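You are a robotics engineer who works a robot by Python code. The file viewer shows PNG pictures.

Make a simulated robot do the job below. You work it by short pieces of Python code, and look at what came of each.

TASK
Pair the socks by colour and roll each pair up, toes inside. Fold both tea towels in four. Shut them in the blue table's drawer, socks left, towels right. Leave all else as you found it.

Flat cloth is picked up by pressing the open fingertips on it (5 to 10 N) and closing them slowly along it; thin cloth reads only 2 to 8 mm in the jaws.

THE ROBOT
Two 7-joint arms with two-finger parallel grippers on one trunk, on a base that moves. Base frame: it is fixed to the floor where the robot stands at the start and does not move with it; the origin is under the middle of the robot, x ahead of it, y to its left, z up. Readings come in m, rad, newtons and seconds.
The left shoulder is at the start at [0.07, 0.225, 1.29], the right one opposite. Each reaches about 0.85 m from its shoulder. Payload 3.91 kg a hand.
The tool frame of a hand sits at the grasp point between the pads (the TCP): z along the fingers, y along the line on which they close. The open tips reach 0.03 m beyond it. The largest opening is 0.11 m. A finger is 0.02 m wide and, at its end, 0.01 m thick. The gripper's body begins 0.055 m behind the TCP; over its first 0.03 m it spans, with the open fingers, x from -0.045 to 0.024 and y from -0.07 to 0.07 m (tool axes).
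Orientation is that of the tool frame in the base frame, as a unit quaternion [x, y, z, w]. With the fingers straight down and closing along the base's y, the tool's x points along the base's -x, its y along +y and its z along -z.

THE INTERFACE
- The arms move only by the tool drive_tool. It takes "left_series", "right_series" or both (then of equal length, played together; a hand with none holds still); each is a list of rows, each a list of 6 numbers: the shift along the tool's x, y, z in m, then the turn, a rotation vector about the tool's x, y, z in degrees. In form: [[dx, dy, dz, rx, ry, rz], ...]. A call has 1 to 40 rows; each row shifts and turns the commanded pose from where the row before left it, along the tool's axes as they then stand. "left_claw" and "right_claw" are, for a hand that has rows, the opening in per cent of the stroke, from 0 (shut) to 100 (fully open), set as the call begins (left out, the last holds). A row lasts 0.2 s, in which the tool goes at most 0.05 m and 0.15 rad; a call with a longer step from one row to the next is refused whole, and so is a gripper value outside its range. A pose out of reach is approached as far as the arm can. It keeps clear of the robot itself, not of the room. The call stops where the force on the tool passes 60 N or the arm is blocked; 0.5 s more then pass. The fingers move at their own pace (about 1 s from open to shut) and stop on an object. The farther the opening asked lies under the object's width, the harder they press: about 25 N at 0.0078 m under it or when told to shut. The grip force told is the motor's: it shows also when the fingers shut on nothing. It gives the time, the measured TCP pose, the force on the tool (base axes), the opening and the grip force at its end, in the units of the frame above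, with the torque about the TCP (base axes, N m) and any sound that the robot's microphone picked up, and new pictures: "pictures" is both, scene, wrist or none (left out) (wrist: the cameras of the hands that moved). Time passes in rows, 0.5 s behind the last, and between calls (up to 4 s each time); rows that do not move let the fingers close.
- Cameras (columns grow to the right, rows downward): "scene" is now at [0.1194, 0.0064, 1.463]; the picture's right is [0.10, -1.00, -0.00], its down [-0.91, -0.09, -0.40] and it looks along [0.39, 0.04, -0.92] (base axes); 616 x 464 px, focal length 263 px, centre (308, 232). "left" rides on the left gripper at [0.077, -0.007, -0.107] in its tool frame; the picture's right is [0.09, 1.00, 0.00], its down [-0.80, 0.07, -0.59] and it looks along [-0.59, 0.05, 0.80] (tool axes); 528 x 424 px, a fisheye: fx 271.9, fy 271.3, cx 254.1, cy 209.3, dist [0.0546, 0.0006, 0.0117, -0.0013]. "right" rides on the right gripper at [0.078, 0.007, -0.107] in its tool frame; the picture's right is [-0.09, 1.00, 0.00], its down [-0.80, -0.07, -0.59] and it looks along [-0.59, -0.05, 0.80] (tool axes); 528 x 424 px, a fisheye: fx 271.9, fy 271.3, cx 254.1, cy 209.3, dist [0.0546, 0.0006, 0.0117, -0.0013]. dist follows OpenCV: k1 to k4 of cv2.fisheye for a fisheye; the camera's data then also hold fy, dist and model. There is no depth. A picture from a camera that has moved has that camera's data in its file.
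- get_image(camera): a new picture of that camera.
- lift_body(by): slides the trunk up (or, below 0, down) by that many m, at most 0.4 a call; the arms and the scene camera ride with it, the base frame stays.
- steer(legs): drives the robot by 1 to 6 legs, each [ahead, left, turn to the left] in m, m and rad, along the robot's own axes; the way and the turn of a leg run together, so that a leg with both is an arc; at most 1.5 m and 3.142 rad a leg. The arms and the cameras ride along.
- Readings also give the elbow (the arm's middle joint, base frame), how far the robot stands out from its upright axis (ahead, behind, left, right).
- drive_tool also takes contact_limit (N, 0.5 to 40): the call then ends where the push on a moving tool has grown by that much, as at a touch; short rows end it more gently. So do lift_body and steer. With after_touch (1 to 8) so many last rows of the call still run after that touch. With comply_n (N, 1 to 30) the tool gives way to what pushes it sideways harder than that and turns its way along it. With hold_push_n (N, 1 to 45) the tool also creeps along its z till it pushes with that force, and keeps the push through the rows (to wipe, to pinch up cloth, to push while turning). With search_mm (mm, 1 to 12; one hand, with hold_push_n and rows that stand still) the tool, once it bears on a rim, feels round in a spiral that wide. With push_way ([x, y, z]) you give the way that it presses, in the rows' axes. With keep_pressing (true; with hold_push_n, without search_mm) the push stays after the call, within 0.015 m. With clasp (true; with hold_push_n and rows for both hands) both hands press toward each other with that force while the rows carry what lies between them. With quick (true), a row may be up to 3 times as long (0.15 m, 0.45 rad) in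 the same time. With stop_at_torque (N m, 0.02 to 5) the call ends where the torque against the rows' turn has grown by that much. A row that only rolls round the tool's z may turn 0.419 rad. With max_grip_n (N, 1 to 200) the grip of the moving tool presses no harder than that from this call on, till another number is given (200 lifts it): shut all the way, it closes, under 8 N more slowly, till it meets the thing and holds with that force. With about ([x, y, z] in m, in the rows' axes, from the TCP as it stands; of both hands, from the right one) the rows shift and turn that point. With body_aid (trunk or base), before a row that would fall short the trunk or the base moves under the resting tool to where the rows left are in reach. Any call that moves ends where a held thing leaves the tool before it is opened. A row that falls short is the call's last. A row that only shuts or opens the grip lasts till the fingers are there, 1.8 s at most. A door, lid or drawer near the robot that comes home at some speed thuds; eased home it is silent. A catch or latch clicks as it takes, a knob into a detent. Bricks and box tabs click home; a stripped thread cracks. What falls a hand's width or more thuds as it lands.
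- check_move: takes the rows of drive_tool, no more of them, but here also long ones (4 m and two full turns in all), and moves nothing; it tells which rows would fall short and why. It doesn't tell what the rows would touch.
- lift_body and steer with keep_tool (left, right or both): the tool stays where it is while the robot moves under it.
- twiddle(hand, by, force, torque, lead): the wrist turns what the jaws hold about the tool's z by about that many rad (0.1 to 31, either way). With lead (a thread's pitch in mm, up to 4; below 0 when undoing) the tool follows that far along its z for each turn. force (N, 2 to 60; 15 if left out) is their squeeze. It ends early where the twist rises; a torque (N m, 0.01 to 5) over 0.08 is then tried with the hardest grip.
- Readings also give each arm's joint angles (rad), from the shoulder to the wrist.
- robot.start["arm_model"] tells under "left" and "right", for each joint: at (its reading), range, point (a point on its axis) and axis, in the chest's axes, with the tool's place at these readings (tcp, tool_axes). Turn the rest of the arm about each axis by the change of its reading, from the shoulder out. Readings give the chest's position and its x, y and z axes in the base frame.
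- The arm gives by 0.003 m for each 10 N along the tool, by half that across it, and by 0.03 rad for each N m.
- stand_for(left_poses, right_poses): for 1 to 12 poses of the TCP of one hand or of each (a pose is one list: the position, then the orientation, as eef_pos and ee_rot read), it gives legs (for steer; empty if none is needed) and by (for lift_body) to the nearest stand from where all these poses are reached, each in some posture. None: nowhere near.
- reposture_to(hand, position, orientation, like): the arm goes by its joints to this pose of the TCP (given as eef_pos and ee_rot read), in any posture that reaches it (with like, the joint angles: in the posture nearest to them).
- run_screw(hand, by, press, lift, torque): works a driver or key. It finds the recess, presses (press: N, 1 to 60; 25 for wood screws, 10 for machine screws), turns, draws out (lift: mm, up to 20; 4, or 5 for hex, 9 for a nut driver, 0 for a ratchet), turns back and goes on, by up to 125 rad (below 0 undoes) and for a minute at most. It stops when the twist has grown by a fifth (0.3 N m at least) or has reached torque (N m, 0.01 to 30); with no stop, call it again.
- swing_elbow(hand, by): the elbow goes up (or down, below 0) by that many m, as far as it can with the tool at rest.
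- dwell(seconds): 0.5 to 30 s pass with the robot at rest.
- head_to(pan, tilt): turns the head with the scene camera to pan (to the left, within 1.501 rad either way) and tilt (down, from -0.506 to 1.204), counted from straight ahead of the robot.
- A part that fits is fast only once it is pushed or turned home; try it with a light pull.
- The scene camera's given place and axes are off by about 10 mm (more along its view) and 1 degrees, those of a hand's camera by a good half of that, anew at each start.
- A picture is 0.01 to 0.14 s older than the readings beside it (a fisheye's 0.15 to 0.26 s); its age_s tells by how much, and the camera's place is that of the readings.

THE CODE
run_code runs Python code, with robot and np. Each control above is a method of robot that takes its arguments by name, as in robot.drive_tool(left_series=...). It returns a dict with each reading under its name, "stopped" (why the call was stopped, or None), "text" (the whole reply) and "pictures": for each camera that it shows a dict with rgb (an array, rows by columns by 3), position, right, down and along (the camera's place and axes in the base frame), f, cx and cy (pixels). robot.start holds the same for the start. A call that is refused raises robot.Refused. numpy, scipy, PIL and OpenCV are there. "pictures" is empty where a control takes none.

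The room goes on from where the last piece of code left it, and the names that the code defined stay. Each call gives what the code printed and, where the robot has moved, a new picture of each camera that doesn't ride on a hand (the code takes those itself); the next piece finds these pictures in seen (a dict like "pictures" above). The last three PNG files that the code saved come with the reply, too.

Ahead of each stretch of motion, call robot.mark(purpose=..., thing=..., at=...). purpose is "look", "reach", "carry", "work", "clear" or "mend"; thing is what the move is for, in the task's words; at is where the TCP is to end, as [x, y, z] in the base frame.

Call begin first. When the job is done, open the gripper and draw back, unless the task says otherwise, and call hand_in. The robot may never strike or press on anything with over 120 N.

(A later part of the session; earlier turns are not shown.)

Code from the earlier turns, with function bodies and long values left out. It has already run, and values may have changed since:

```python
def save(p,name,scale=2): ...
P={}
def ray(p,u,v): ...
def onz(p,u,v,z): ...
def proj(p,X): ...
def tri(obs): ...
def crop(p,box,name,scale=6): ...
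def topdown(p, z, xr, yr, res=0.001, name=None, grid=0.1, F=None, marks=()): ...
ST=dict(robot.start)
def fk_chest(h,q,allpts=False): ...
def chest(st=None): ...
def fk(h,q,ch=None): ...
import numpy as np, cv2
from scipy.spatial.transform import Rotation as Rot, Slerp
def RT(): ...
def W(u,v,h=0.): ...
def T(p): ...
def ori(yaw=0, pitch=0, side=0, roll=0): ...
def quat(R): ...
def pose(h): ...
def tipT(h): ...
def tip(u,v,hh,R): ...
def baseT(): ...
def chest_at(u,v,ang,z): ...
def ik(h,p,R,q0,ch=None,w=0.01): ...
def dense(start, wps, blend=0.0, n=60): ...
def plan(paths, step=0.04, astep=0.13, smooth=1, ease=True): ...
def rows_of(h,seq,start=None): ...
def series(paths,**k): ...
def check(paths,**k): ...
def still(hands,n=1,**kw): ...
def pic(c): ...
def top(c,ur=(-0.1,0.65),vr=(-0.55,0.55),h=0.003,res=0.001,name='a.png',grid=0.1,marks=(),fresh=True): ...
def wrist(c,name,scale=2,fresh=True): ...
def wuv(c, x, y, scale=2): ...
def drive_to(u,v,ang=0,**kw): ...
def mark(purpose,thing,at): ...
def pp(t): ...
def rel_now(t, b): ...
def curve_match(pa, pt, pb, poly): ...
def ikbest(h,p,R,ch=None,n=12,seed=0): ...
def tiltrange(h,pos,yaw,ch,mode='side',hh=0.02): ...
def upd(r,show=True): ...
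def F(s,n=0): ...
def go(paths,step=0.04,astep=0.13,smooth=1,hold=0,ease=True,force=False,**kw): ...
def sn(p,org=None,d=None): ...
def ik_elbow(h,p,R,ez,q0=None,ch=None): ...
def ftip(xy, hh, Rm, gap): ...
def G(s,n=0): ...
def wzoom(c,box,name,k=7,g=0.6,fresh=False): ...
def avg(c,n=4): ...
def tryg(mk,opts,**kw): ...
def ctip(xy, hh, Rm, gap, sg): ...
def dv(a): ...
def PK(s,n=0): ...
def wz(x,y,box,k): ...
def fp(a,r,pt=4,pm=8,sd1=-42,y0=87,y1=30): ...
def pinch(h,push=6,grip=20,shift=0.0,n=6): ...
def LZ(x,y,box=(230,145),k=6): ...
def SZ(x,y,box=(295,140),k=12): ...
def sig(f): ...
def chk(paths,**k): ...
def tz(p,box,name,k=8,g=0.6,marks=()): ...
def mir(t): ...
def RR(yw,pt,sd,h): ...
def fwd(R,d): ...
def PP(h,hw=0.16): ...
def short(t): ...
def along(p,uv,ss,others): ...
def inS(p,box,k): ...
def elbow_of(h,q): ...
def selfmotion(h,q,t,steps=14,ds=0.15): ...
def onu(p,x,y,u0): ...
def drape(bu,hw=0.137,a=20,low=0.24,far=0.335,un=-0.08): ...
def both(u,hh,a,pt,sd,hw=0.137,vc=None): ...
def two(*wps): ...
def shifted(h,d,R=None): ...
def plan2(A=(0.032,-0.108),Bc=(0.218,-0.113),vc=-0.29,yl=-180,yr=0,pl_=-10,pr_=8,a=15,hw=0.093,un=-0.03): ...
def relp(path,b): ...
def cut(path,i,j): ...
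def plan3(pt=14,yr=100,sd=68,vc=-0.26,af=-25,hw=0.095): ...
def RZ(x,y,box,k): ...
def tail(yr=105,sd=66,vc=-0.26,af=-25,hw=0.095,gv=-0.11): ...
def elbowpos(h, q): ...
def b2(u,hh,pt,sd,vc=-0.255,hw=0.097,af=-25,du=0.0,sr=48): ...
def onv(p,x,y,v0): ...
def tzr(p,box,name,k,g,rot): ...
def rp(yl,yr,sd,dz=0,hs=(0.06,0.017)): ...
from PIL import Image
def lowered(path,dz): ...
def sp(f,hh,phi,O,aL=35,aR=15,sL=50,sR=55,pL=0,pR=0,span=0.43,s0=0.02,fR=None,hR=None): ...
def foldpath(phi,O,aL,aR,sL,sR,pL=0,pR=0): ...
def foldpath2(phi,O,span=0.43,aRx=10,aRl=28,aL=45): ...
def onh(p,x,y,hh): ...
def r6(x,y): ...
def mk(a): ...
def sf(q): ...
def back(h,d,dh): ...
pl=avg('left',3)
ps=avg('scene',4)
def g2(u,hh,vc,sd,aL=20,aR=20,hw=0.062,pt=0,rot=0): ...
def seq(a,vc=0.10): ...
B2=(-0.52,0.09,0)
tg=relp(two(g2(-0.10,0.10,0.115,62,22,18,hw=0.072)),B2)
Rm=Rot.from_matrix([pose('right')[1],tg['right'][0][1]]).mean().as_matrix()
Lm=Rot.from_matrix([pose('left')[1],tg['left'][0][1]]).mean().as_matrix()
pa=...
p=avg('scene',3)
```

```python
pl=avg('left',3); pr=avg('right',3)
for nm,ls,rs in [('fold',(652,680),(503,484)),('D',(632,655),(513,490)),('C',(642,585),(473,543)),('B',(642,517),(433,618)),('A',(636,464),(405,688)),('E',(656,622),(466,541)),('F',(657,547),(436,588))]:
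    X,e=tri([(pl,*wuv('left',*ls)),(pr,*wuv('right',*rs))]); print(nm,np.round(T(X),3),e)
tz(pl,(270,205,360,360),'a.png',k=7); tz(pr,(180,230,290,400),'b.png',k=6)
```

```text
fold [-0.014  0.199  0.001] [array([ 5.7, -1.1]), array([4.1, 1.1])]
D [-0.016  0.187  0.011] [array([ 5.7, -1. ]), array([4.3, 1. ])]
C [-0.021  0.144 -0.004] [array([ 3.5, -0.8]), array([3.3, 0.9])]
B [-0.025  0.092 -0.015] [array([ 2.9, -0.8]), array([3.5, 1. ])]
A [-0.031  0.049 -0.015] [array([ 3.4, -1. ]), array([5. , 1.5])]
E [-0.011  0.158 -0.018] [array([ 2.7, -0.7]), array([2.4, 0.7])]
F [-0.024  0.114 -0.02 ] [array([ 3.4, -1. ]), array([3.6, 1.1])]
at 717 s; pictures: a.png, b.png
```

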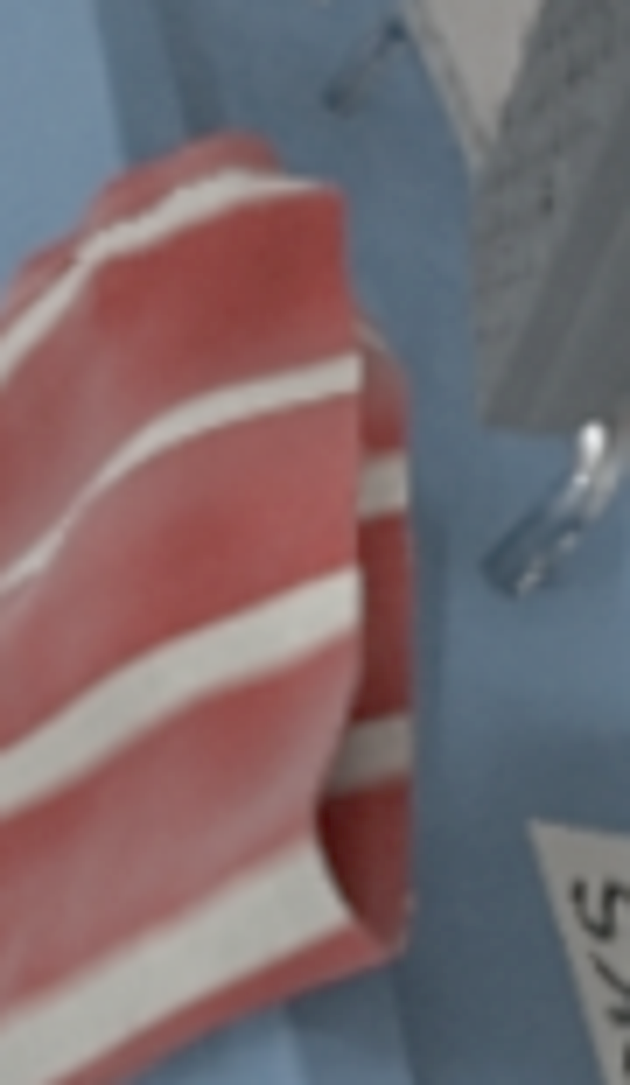

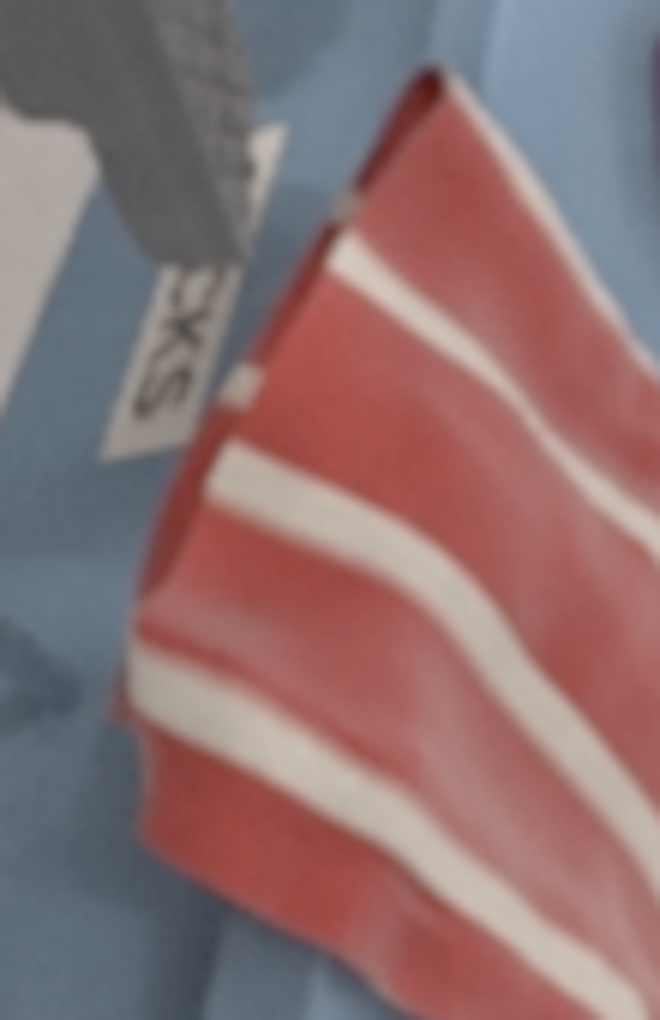

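```python
from PIL import ImageDraw
def fixcam(p,h,dy=0,dx=0,dz=0):
    q=dict(p); R=pose(h)[1]; q['position']=np.array(p['position'])+R@np.array([dx,dy,dz]); return q
def overlay(p,h,name,extra=()):
    im=Image.fromarray((255*(p['rgb']/255.)**0.7).astype(np.uint8)).rotate(180).resize((528*2,424*2),Image.BICUBIC); d=ImageDraw.Draw(im)
    def pt(X,c,r=2):
        u,v=proj(p,X); x=(527-u+0.5)*2; y=(423-v+0.5)*2; d.ellipse((x-r,y-r,x+r,y+r),fill=c)
    for v in np.arange(-0.44,0.44,0.02): pt(W(-0.004,v,0.010),(255,255,0))
    P0,R=pose(h); g=ST[h+'_finger_gap']
    for sg in (1,-1):
        for x in (0.01,-0.01): pt(P0+R@np.array([x,sg*g/2,0.03]),(0,255,0))
    for X in extra: pt(W(*X),(0,255,255),3)
    im.save(name)
overlay(pl,'left','a.png'); overlay(pr,'right','b.png')
```

```text
at 717 s; pictures: a.png, b.png
```

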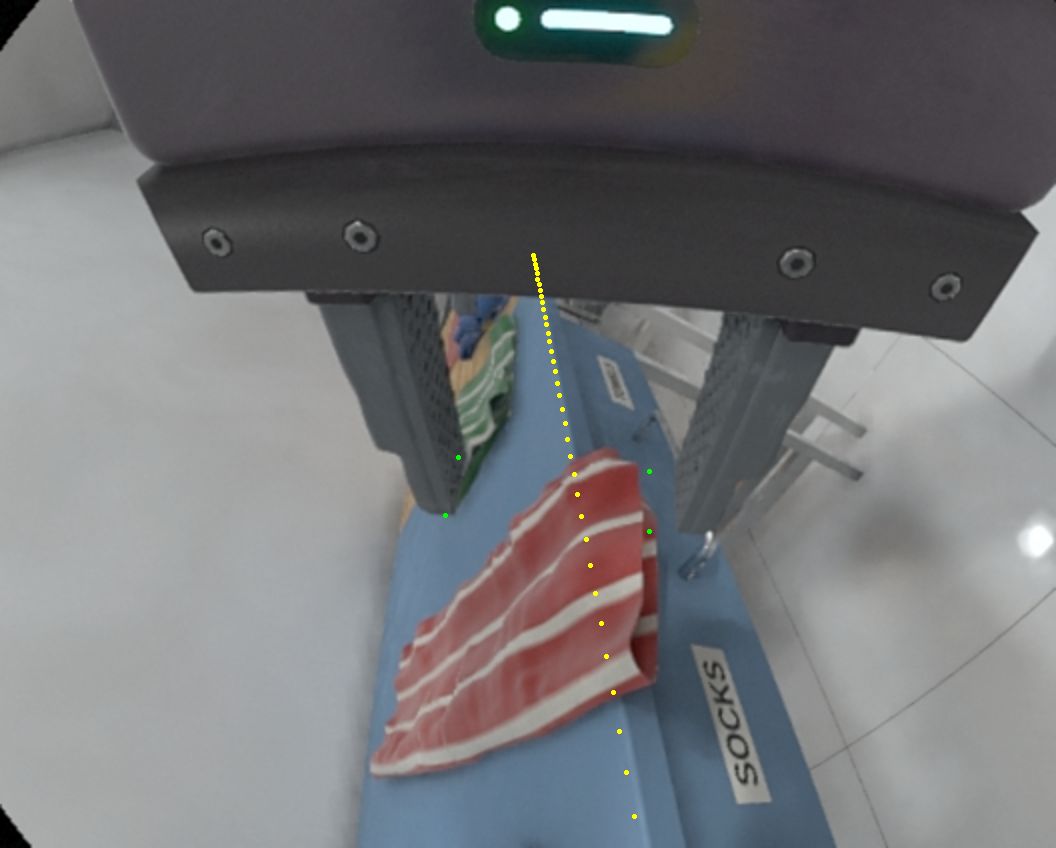

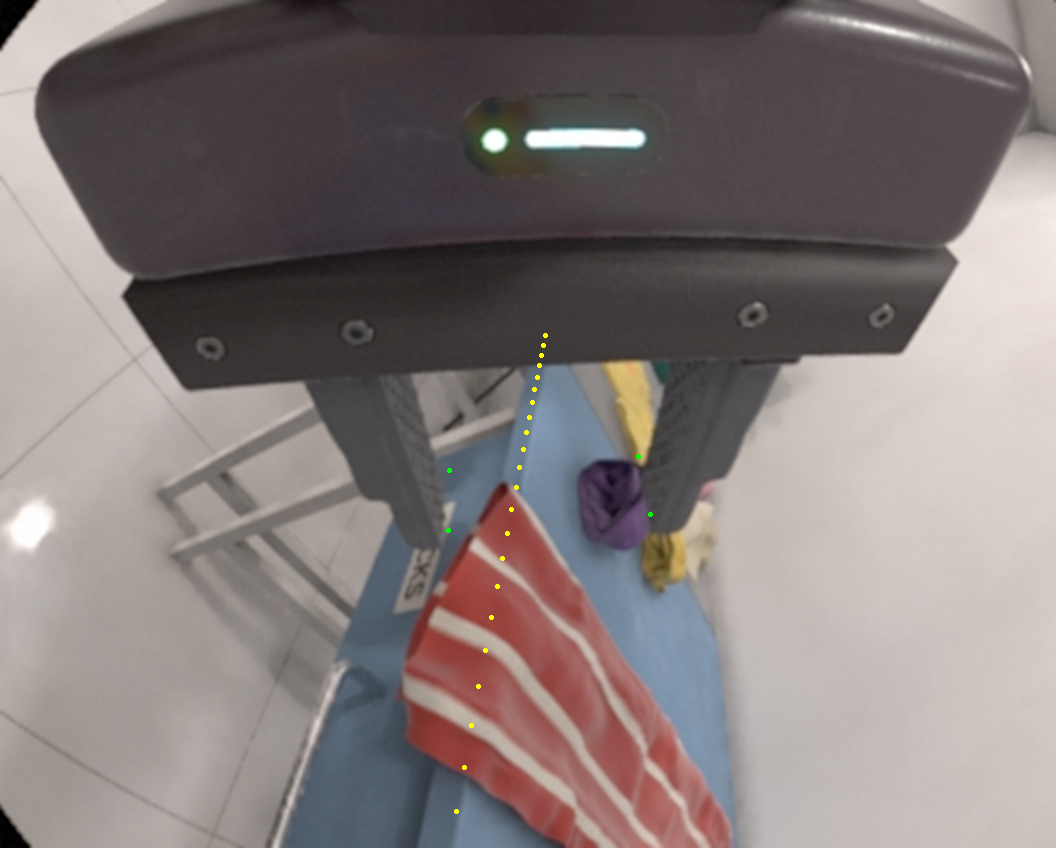

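```python
CF={}
for h,p,obs in (('left',pl,[(455,513),(680,531)]),('right',pr,[(438,548),(655,533)])):
    P0,R=pose(h); m=np.mean(obs,0); o,d=ray(p,*wuv(h,*m)); X=P0+R@np.array([0.01,0,0.03])
    off=(X-o)-d*((X-o)@d); CF[h]=R.T@off; print(h,np.round(CF[h],4))
def fx(h,p=None):
    p=P[h] if p is None else p; return fixcam(p,h,dx=CF[h][0],dy=CF[h][1],dz=CF[h][2])
ql,qr=fx('left'),fx('right')
for nm,ls,rs in [('fold',(652,680),(503,484)),('D',(632,655),(513,490)),('C',(642,585),(473,543)),('B',(642,517),(433,618)),('A',(636,464),(405,688)),('E',(656,622),(466,541)),('F',(657,547),(436,588)),('topcorner',(612,451),(407,740))]:
    X,e=tri([(ql,*wuv('left',*ls)),(qr,*wuv('right',*rs))]); print(nm,np.round(T(X),3),e)
print('edge L',onh(ql,*wuv('left',623,705),0.01),onh(ql,*wuv('left',645,840),0.01),onh(ql,*wuv('left',560,370),0.01),' R',onh(qr,*wuv('right',523,475),0.01),onh(qr,*wuv('right',458,830),0.01))
print('bottom corner',[onh(qr,*wuv('right',398,697),hh) for hh in (-0.01,-0.02,-0.03)])
```

```text
left [0.0009 0.0058 0.0005]
right [-0.0043 -0.0013 -0.002 ]
fold [-0.016  0.201  0.006] [array([ 2.6, -0.5]), array([1.8, 0.5])]
D [-0.018  0.189  0.016] [array([ 2.6, -0.5]), array([2. , 0.5])]
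C [-0.022  0.146  0.001] [array([ 0.7, -0.2]), array([0.7, 0.2])]
B [-0.026  0.095 -0.01 ] [array([ 0.5, -0.1]), array([0.5, 0.2])]
A [-0.032  0.052 -0.01 ] [array([ 1.2, -0.3]), array([1.7, 0.5])]
E [-0.012  0.16  -0.013] [array([-0.1,  0. ]), array([-0.1,  0. ])]
F [-0.025  0.117 -0.015] [array([ 0.8, -0.2]), array([0.9, 0.3])]
topcorner [-0.024  0.03  -0.005] [array([-1.1,  0.3]), array([-1.7, -0.4])]
edge L [-0.0006  0.2059  0.01  ] [0.0009 0.2696 0.01  ] [-0.0021 -0.1045  0.01  ]  R [0.0017 0.2257 0.01  ] [-0.0003 -0.0026  0.01  ]
bottom corner [array([-0.0333,  0.0468, -0.01  ]), array([-0.0237,  0.0527, -0.02  ]), array([-0.0142,  0.0586, -0.03  ])]
at 717 s; pictures: none, as the robot has not moved
```

```python
def gp(h,u,v,hh,sd,a,gap):
    R=ori(-90-a,0,sd) if h=='left' else ori(90+a,0,-sd)
    return ctip((u,v),hh,R,gap,-1 if h=='left' else 1)   # lower fingertip's inner corner
G0=0.066
def mk(o):
    sd,aL,aR=o
    return {'left':[gp('left',-0.065,0.187+0.057*np.tan(np.radians(aL)),-0.012,sd,aL,G0),gp('left',-0.04,0.187+0.03*np.tan(np.radians(aL)),-0.026,sd,aL,G0)],
            'right':[gp('right',-0.075,0.071-0.067*np.tan(np.radians(aR)),-0.016,sd,aR,G0),gp('right',-0.05,0.071-0.04*np.tan(np.radians(aR)),-0.031,sd,aR,G0)]}
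for o in [(80,22,15),(77,22,15),(74,22,15)]:
    pa=mk(o); pa['left'].append(gp('left',-0.008,0.187,-0.027,o[0],o[1],G0)); pa['right'].append(gp('right',-0.008,0.071,-0.032,o[0],o[2],G0))
    print(o,short(chk(pa,step=0.02))[:250])
```

```text
(80, 22, 15) every row is in reach
(77, 22, 15) every row is in reach
(74, 22, 15) every row is in reach
at 717 s; pictures: scene
```

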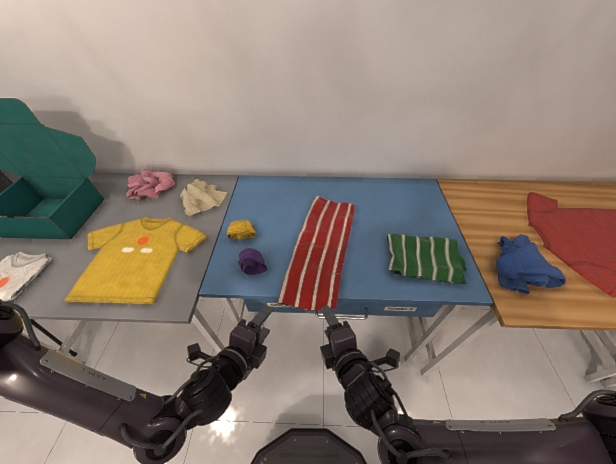

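```python
GO=(80,22,15)
r=go(mk(GO),step=0.025,left_claw=60,right_claw=60)
pl=avg('left',3); pr=avg('right',3)
overlay(fx('left'),'left','a.png'); overlay(fx('right'),'right','b.png')
print(ST['left_joint angles'],ST['right_joint angles'])
```

```text
t=718.5 stop=None | l tip [-0.035, 0.197, 0.007] F[0.0, 2.6, 2.1] gap 0.0663 g0 | r tip [-0.045, 0.062, 0.002] F[0.6, 3.0, 3.2] gap 0.0660 g0
[0.545, 0.513, -2.012, 1.152, 1.141, -0.192, -0.429] [0.314, 0.318, -1.7, 1.079, 1.162, -0.209, -0.679]
at 719 s; pictures: scene, a.png, b.png
```

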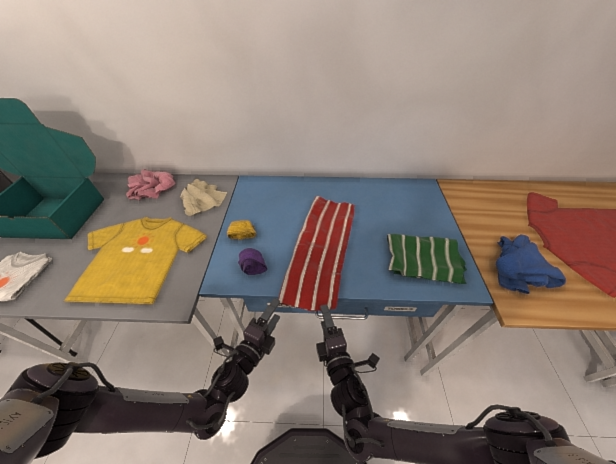

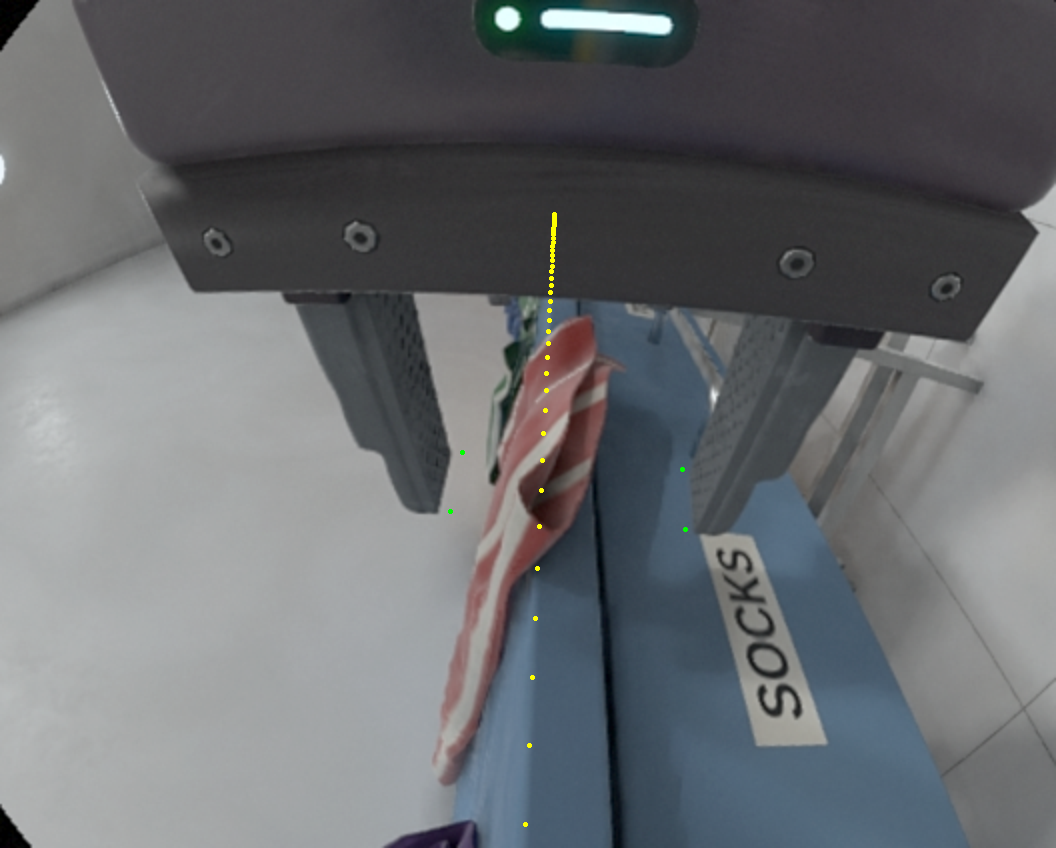

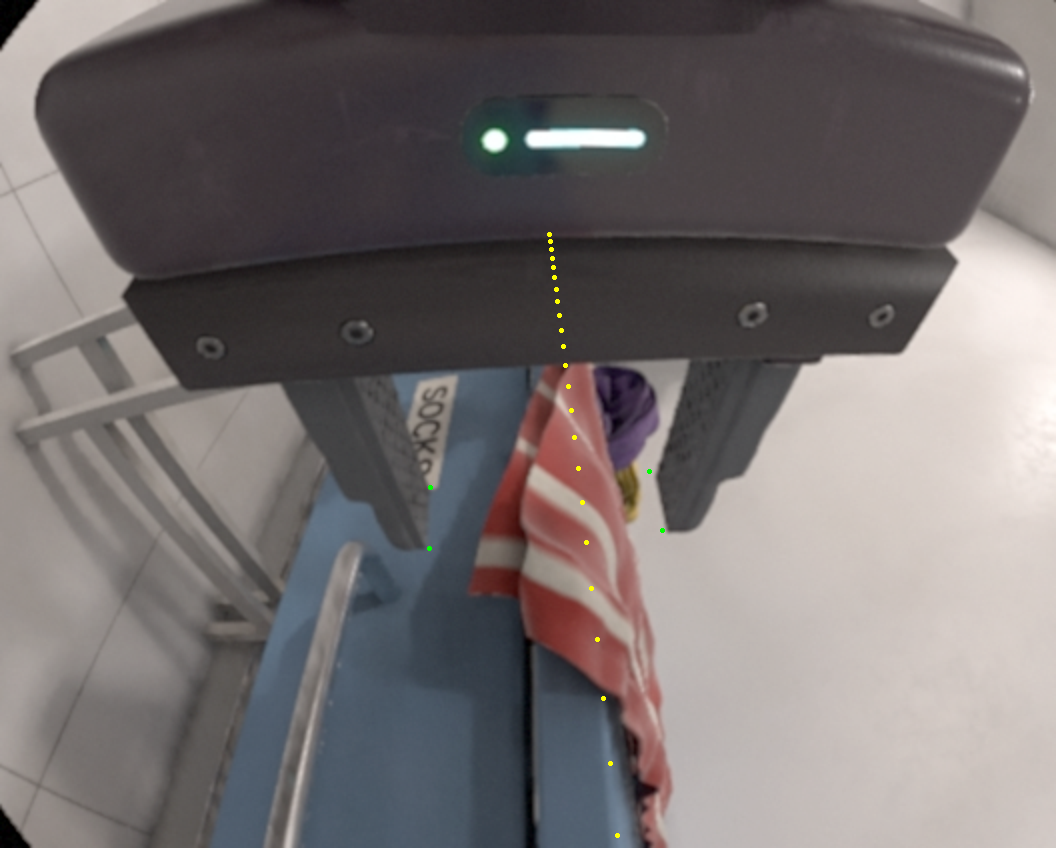

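```python
ql2,qr2=fx('left'),fx('right')
X,e=tri([(ql2,*wuv('left',625,371)),(qr2,*wuv('right',470,595))]); print('bottom corner',np.round(T(X),3),e)
X,e=tri([(qr,*wuv('right',398,697)),(qr2,*wuv('right',470,595)),(ql2,*wuv('left',625,371))]); print('bottom corner',np.round(T(X),3),e)
X,e=tri([(ql2,*wuv('left',607,391)),(qr2,*wuv('right',518,442)),(ql,*wuv('left',657,547))]); print('F',np.round(T(X),3),e)
X,e=tri([(ql2,*wuv('left',550,527)),(qr,*wuv('right',503,484)),(ql,*wuv('left',652,680))]); print('fold',np.round(T(X),3),e)
X,e=tri([(ql2,*wuv('left',591,317)),(qr2,*wuv('right',525,636)),(qr,*wuv('right',407,740))]); print('top corner',np.round(T(X),3),e)
X,e=tri([(ql2,*wuv('left',592,467)),(ql,*wuv('left',656,622)),(qr,*wuv('right',466,541))]); print('E',np.round(T(X),3),e)
for nm,xy in [('gap',(608,700)),('gap',(598,520))]: print(nm,np.round(onu(ql2,*wuv('left',*xy),0.0),3))
print('gap R',np.round(onu(qr2,*wuv('right',529,700),0.0),3),'top edge R',np.round(onu(qr2,*wuv('right',610,750),0.0),3),'L',np.round(onu(ql2,*wuv('left',533,700),0.0),3))
print('drawer bottom', np.round(onu(ql2,*wuv('left',900,700),0.0),3), np.round(onu(qr2,*wuv('right',250,680),0.0),3))
```

```text
bottom corner [-0.013  0.058 -0.03 ] [array([ 0.6, -0.1]), array([1. , 0.1])]
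bottom corner [-0.013  0.058 -0.031] [array([-0.4, -0.7]), array([1.2, 1.1]), array([0.4, 0. ])]
F [-0.027  0.117 -0.012] [array([ 0.6, -1.5]), array([2.7, 1.5]), array([1.5, 1.1])]
fold [-0.019  0.199  0.008] [array([-1.3, -4. ]), array([1.7, 1.4]), array([3.1, 2.3])]
top corner [-0.027  0.03  -0.008] [array([ 2., -1.]), array([-0. , -1.8]), array([3. , 1.5])]
E [-0.015  0.159 -0.009] [array([-3.2, -3.5]), array([1.2, 3.1]), array([-0.8,  1.3])]
gap [ 0.     0.242 -0.012]
gap [ 0.     0.167 -0.013]
gap R [ 0.     0.024 -0.013] top edge R [0.    0.005 0.01 ] L [0.    0.245 0.009]
drawer bottom [ 0.     0.24  -0.116] [ 0.     0.036 -0.12 ]
at 719 s; pictures: none, as the robot has not moved
```

```python
print('post',np.round(onu(qr2,*wuv('right',378,588),0.0),3))
X,e=tri([(qr2,*wuv('right',352,552)),(qr,*wuv('right',340,668))]); print('handle bend',np.round(T(X),3),e)
sd,aL,aR=GO
vR=0.079
pa={'left':[gp('left',-0.03,0.194,-0.024,sd,aL,G0),gp('left',-0.015,0.189,-0.022,sd,aL,G0),gp('left',-0.0065,0.186,-0.021,sd,aL,G0),gp('left',-0.0065,0.186,-0.018,sd,aL,G0),gp('left',-0.0065,0.186,-0.014,sd,aL,G0),gp('left',-0.0065,0.186,-0.010,sd,aL,G0)],
    'right':[gp('right',-0.035,vR-0.008,-0.038,sd,aR,G0),gp('right',-0.015,vR-0.003,-0.038,sd,aR,G0),gp('right',-0.005,vR,-0.036,sd,aR,G0),gp('right',-0.007,vR,-0.024,sd,aR,G0),gp('right',-0.017,vR-0.002,-0.010,sd,aR,G0),gp('right',-0.020,vR-0.003,-0.002,sd,aR,G0)]}
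assert T(X)[2]<-0.055
r=go(pa,step=0.008,smooth=0)
pl=avg('left',3); pr=avg('right',3)
overlay(fx('left'),'left','a.png'); overlay(fx('right'),'right','b.png')
```

```text
post [ 0.     0.074 -0.072]
handle bend [-0.02   0.077 -0.074] [array([-0. ,  0.1]), array([-0. , -0.1])]
t=721.6 stop=None | l tip [-0.001, 0.183, 0.022] F[-0.1, 2.5, 0.3] gap 0.0663 g0 | r tip [-0.014, 0.078, 0.03] F[0.7, 3.3, 3.0] gap 0.0660 g0
at 722 s; pictures: scene, a.png, b.png
```

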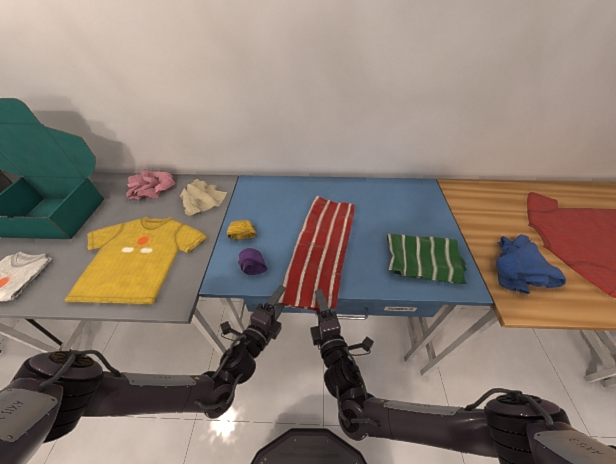

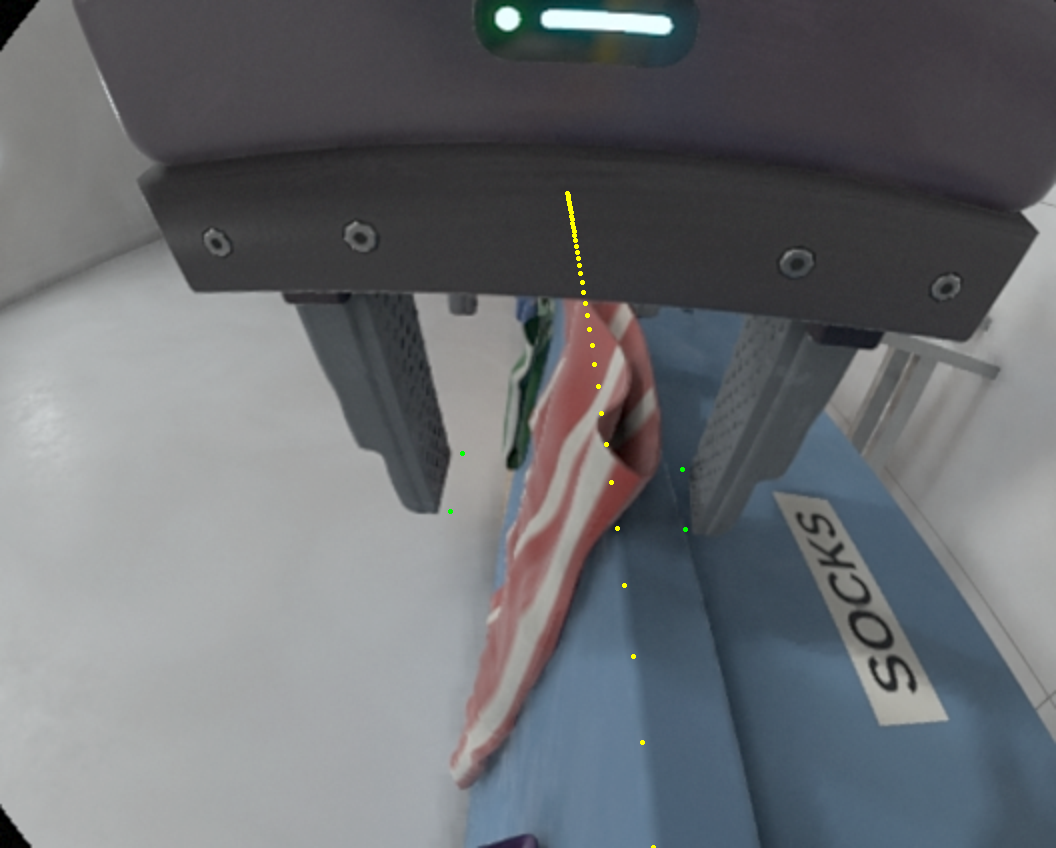

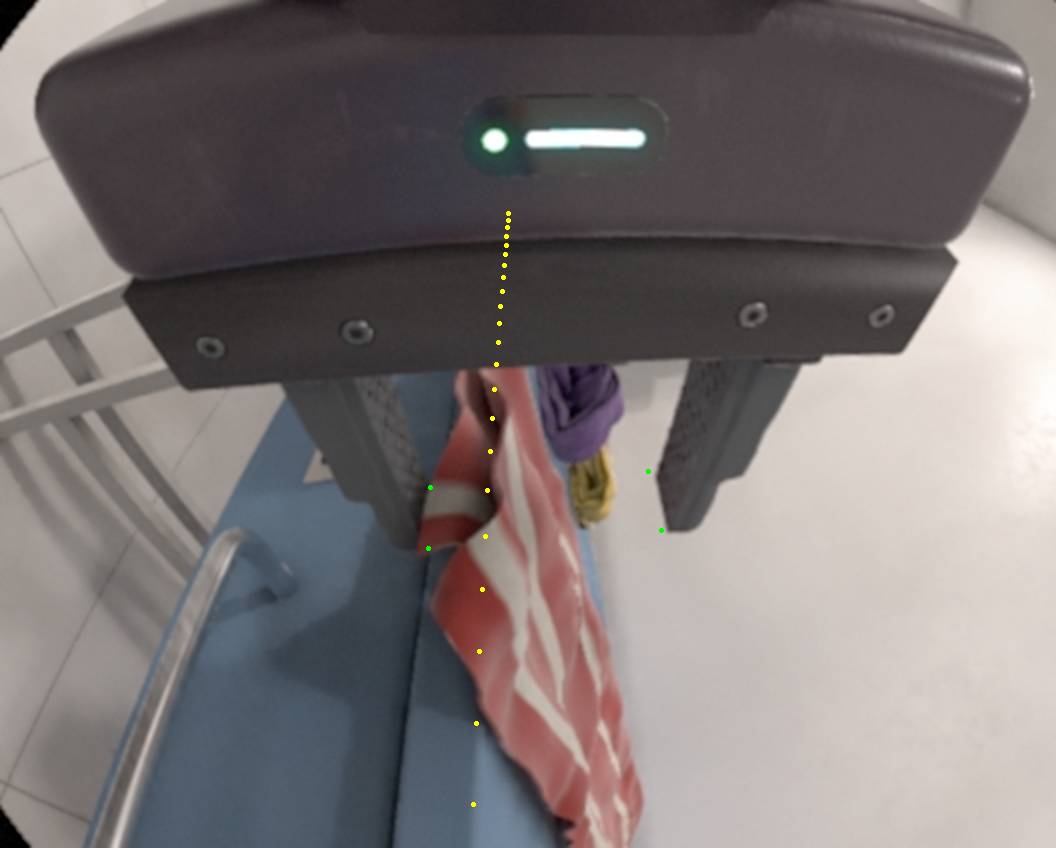

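```python
pr=avg('right',6); pl=avg('left',6)
tz(pr,(170,170,300,330),'a.png',k=7); tz(pl,(250,140,380,290),'b.png',k=7)
ps=avg('scene',6); crop(ps,(265,270,355,330),'c.png',12)
```

```text
at 722 s; pictures: a.png, b.png, c.png
```

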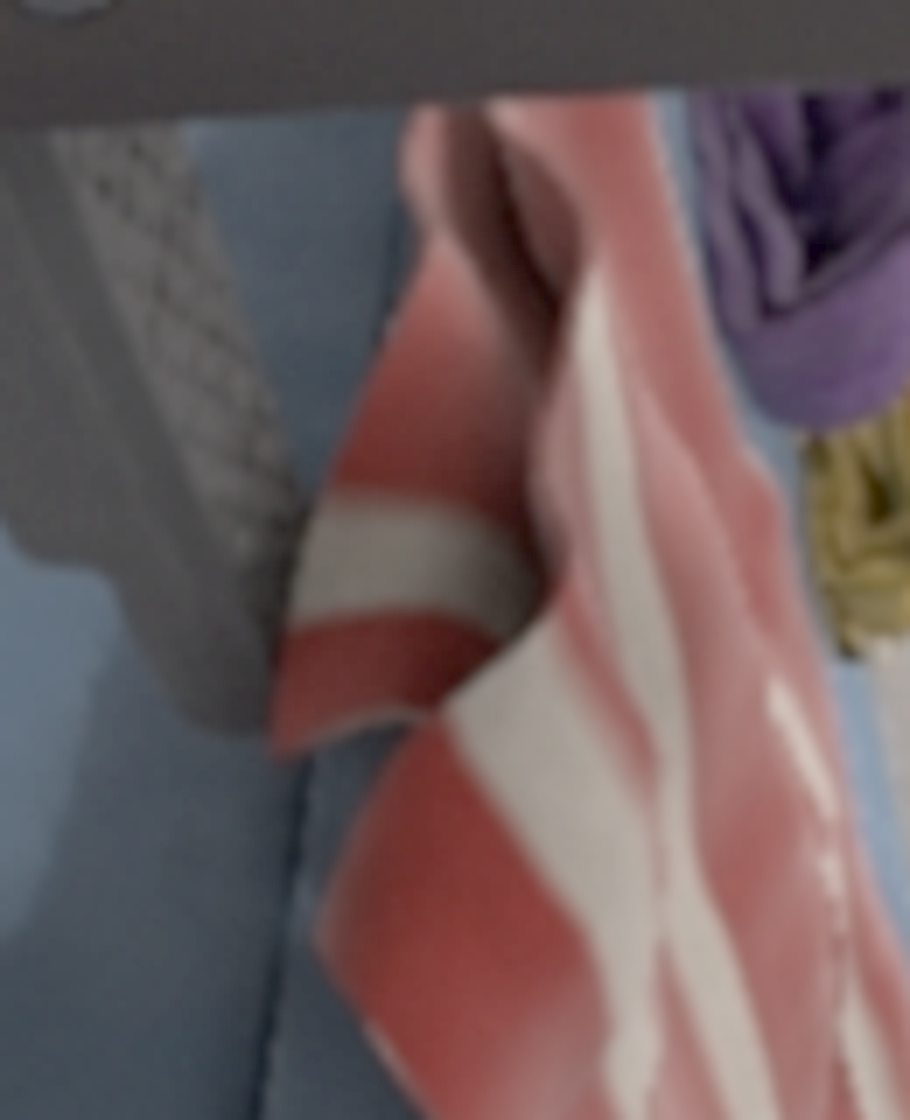

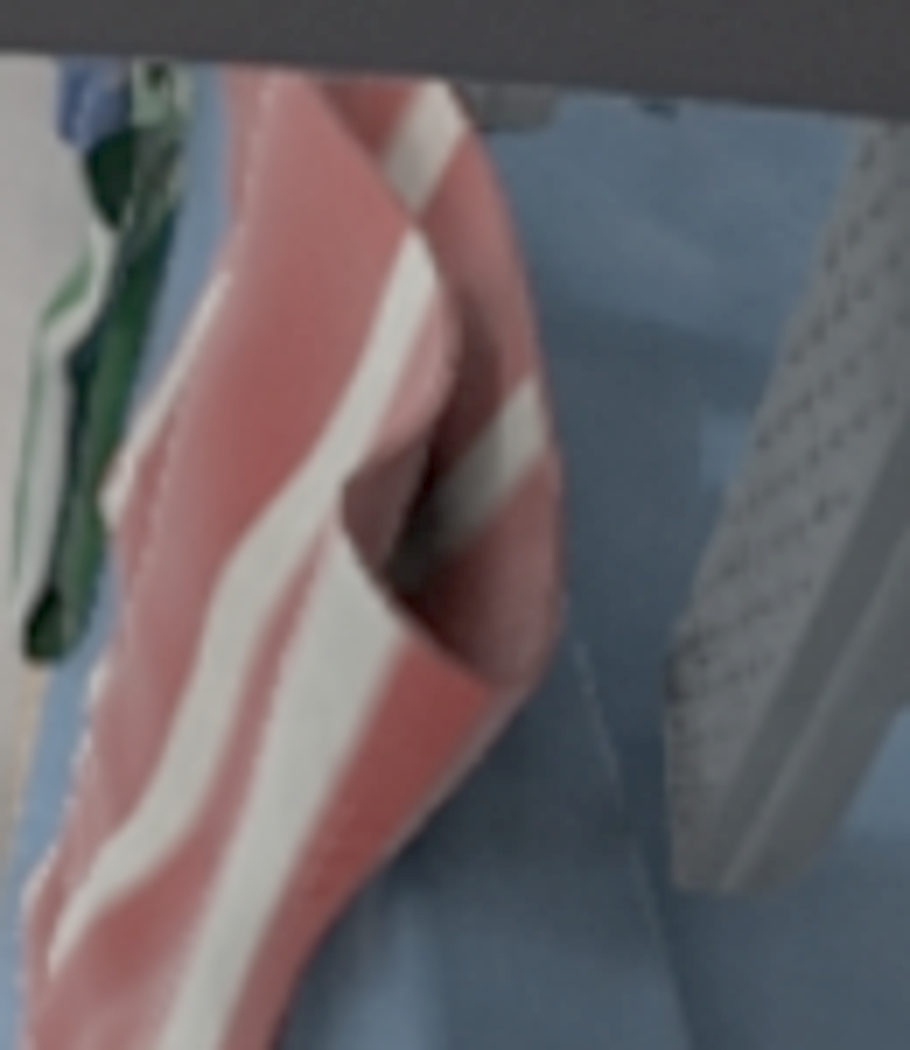

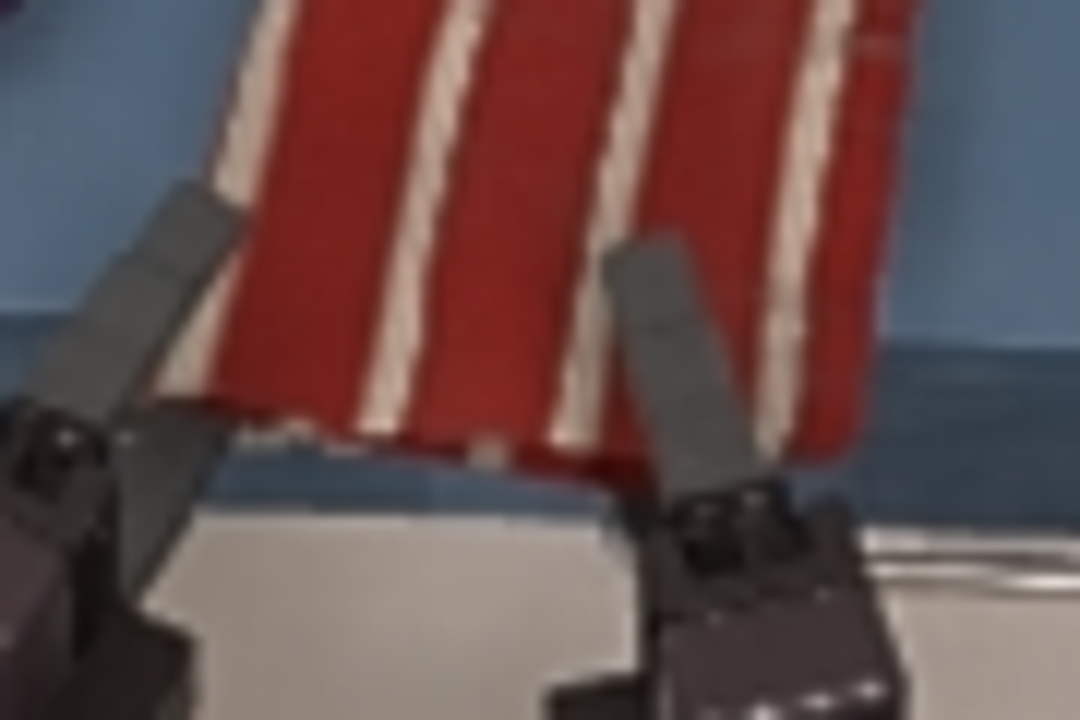

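```python
def rowT(h,du,dv,dh):
    R=pose(h)[1]; d=R.T@(np.array(W(du,dv,dh))-np.array(W(0,0,0))); return [float(x) for x in d]+[0,0,0]
Z=[0]*6
r=upd(robot.drive_tool(left_series=[rowT('left',-0.002,0,-0.002)]+[Z]*6,right_series=[Z]*4+[rowT('right',0.004,0.001,0)]*3,left_claw=25,right_claw=25))
pr=avg('right',3); pl=avg('left',3)
tz(pr,(200,170,330,330),'a.png',k=7); tz(pl,(230,140,360,290),'b.png',k=7)
```

```text
t=723.6 stop=None | l tip [-0.003, 0.183, 0.021] F[-0.3, 2.7, 0.5] gap 0.0273 g0 | r tip [-0.002, 0.081, 0.031] F[0.9, 3.5, 3.1] gap 0.0270 g0
at 724 s; pictures: scene, a.png, b.png
```

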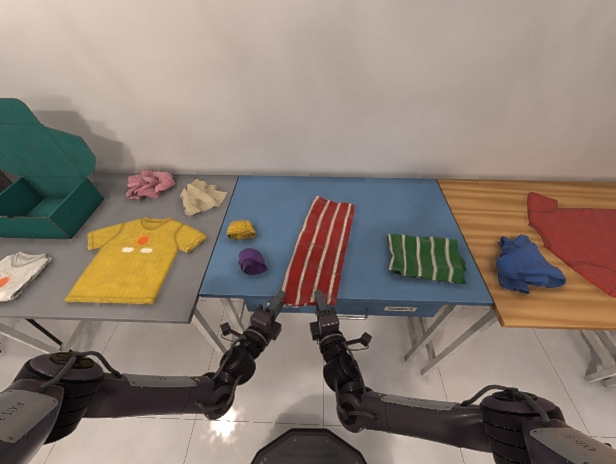

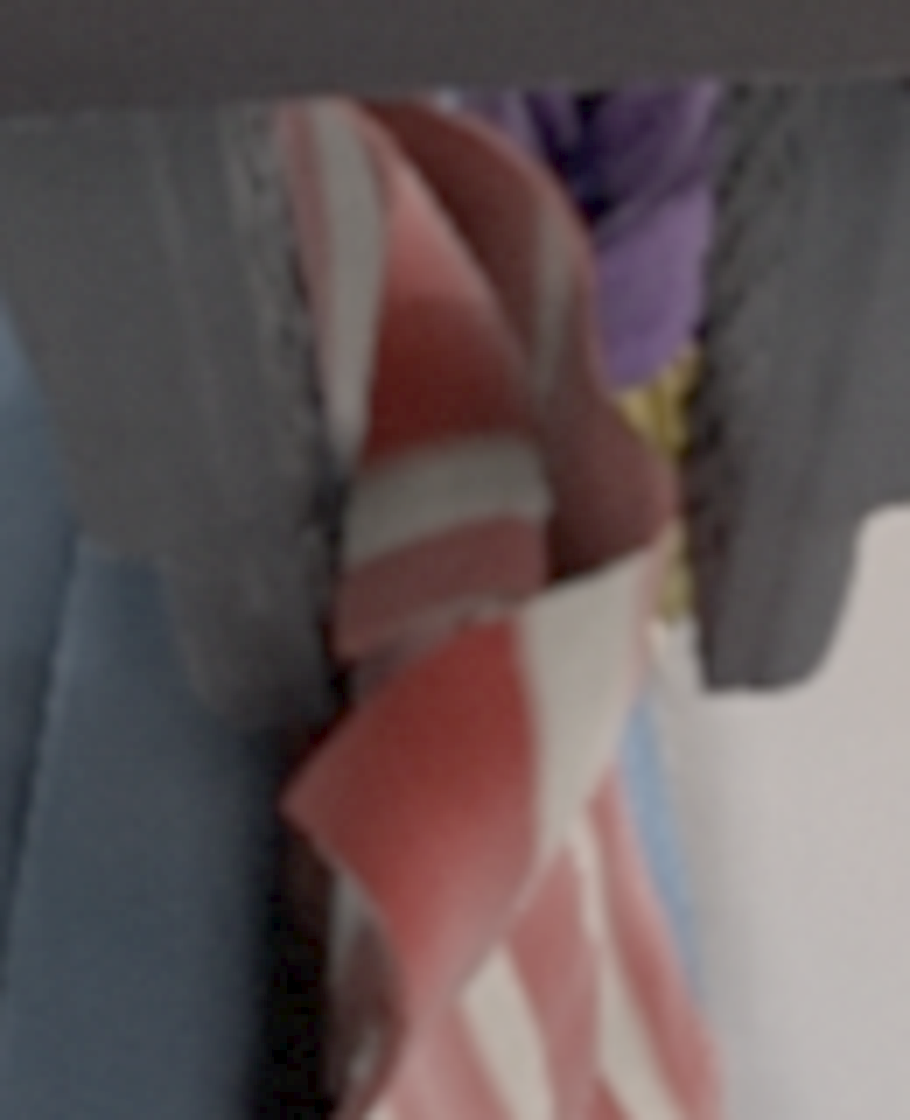

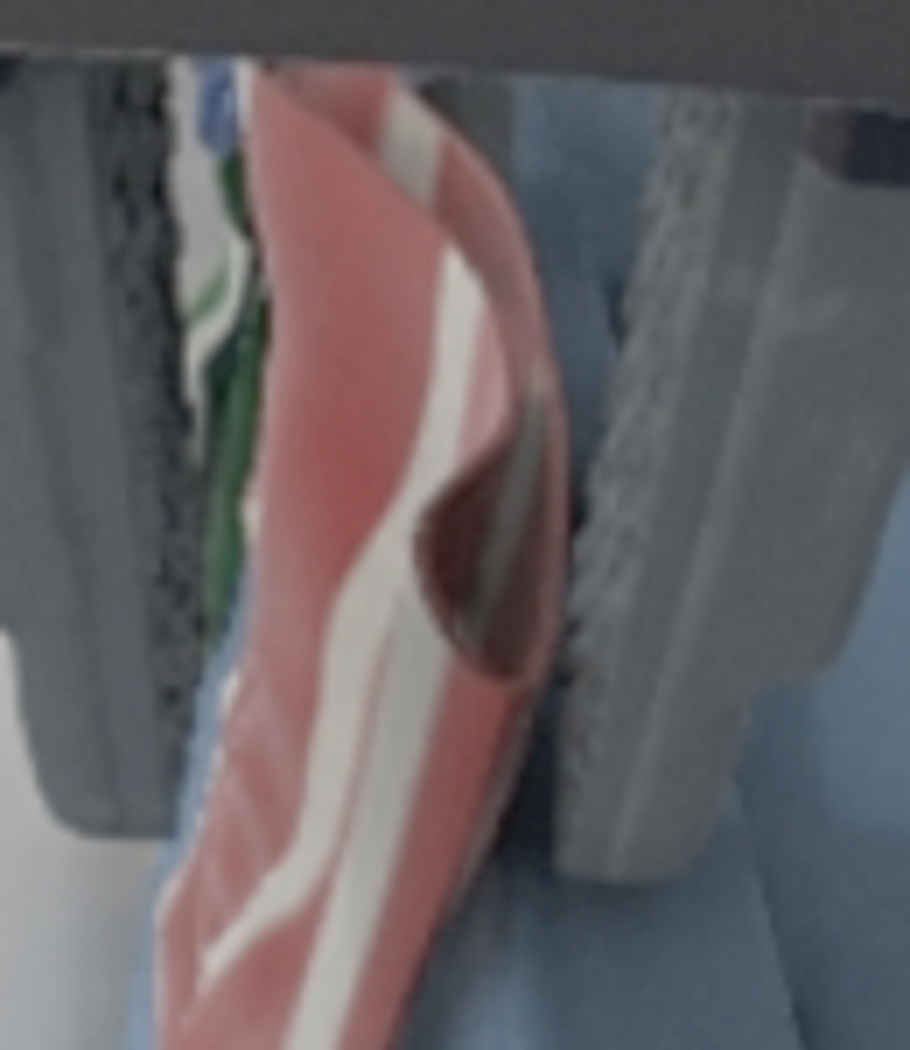

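```python
r=upd(robot.drive_tool(left_series=[Z]*2+[rowT('left',0,0,0.002)]*2+[Z]*3,right_series=[Z]*7,left_claw=0,right_claw=0,max_grip_n=22))
mark('work','red tea towel',W(0.03,0.11,0.3))
pa={'left':[tip(0.0,0.183,0.10,ori(-112,0,72))],'right':[tip(0.0,0.078,0.105,ori(105,0,-72))]}
r=go(pa,step=0.02)
pr=avg('right',3); pl=avg('left',3)
wrist('left','a.png'); wrist('right','b.png')
ps=avg('scene',4); crop(ps,(240,180,390,330),'c.png',7)
```

```text
t=726.2 stop=None | l tip [-0.003, 0.183, 0.025] F[-0.1, 1.1, 1.7] gap 0.0026 g25 | r tip [-0.002, 0.08, 0.03] F[1.8, 4.8, 3.4] gap 0.0122 g19
    {'left_mean force': [-0.48, 0.98, 1.59], 'right_mean force': [0.01, 5.06, 3.4]}
t=727.7 stop=None | l tip [-0.0, 0.183, 0.1] F[1.9, 2.1, 2.7] gap 0.0026 g26 | r tip [-0.0, 0.078, 0.106] F[0.6, 1.7, 2.6] gap 0.0122 g19
at 728 s; pictures: scene, a.png, b.png, c.png
```

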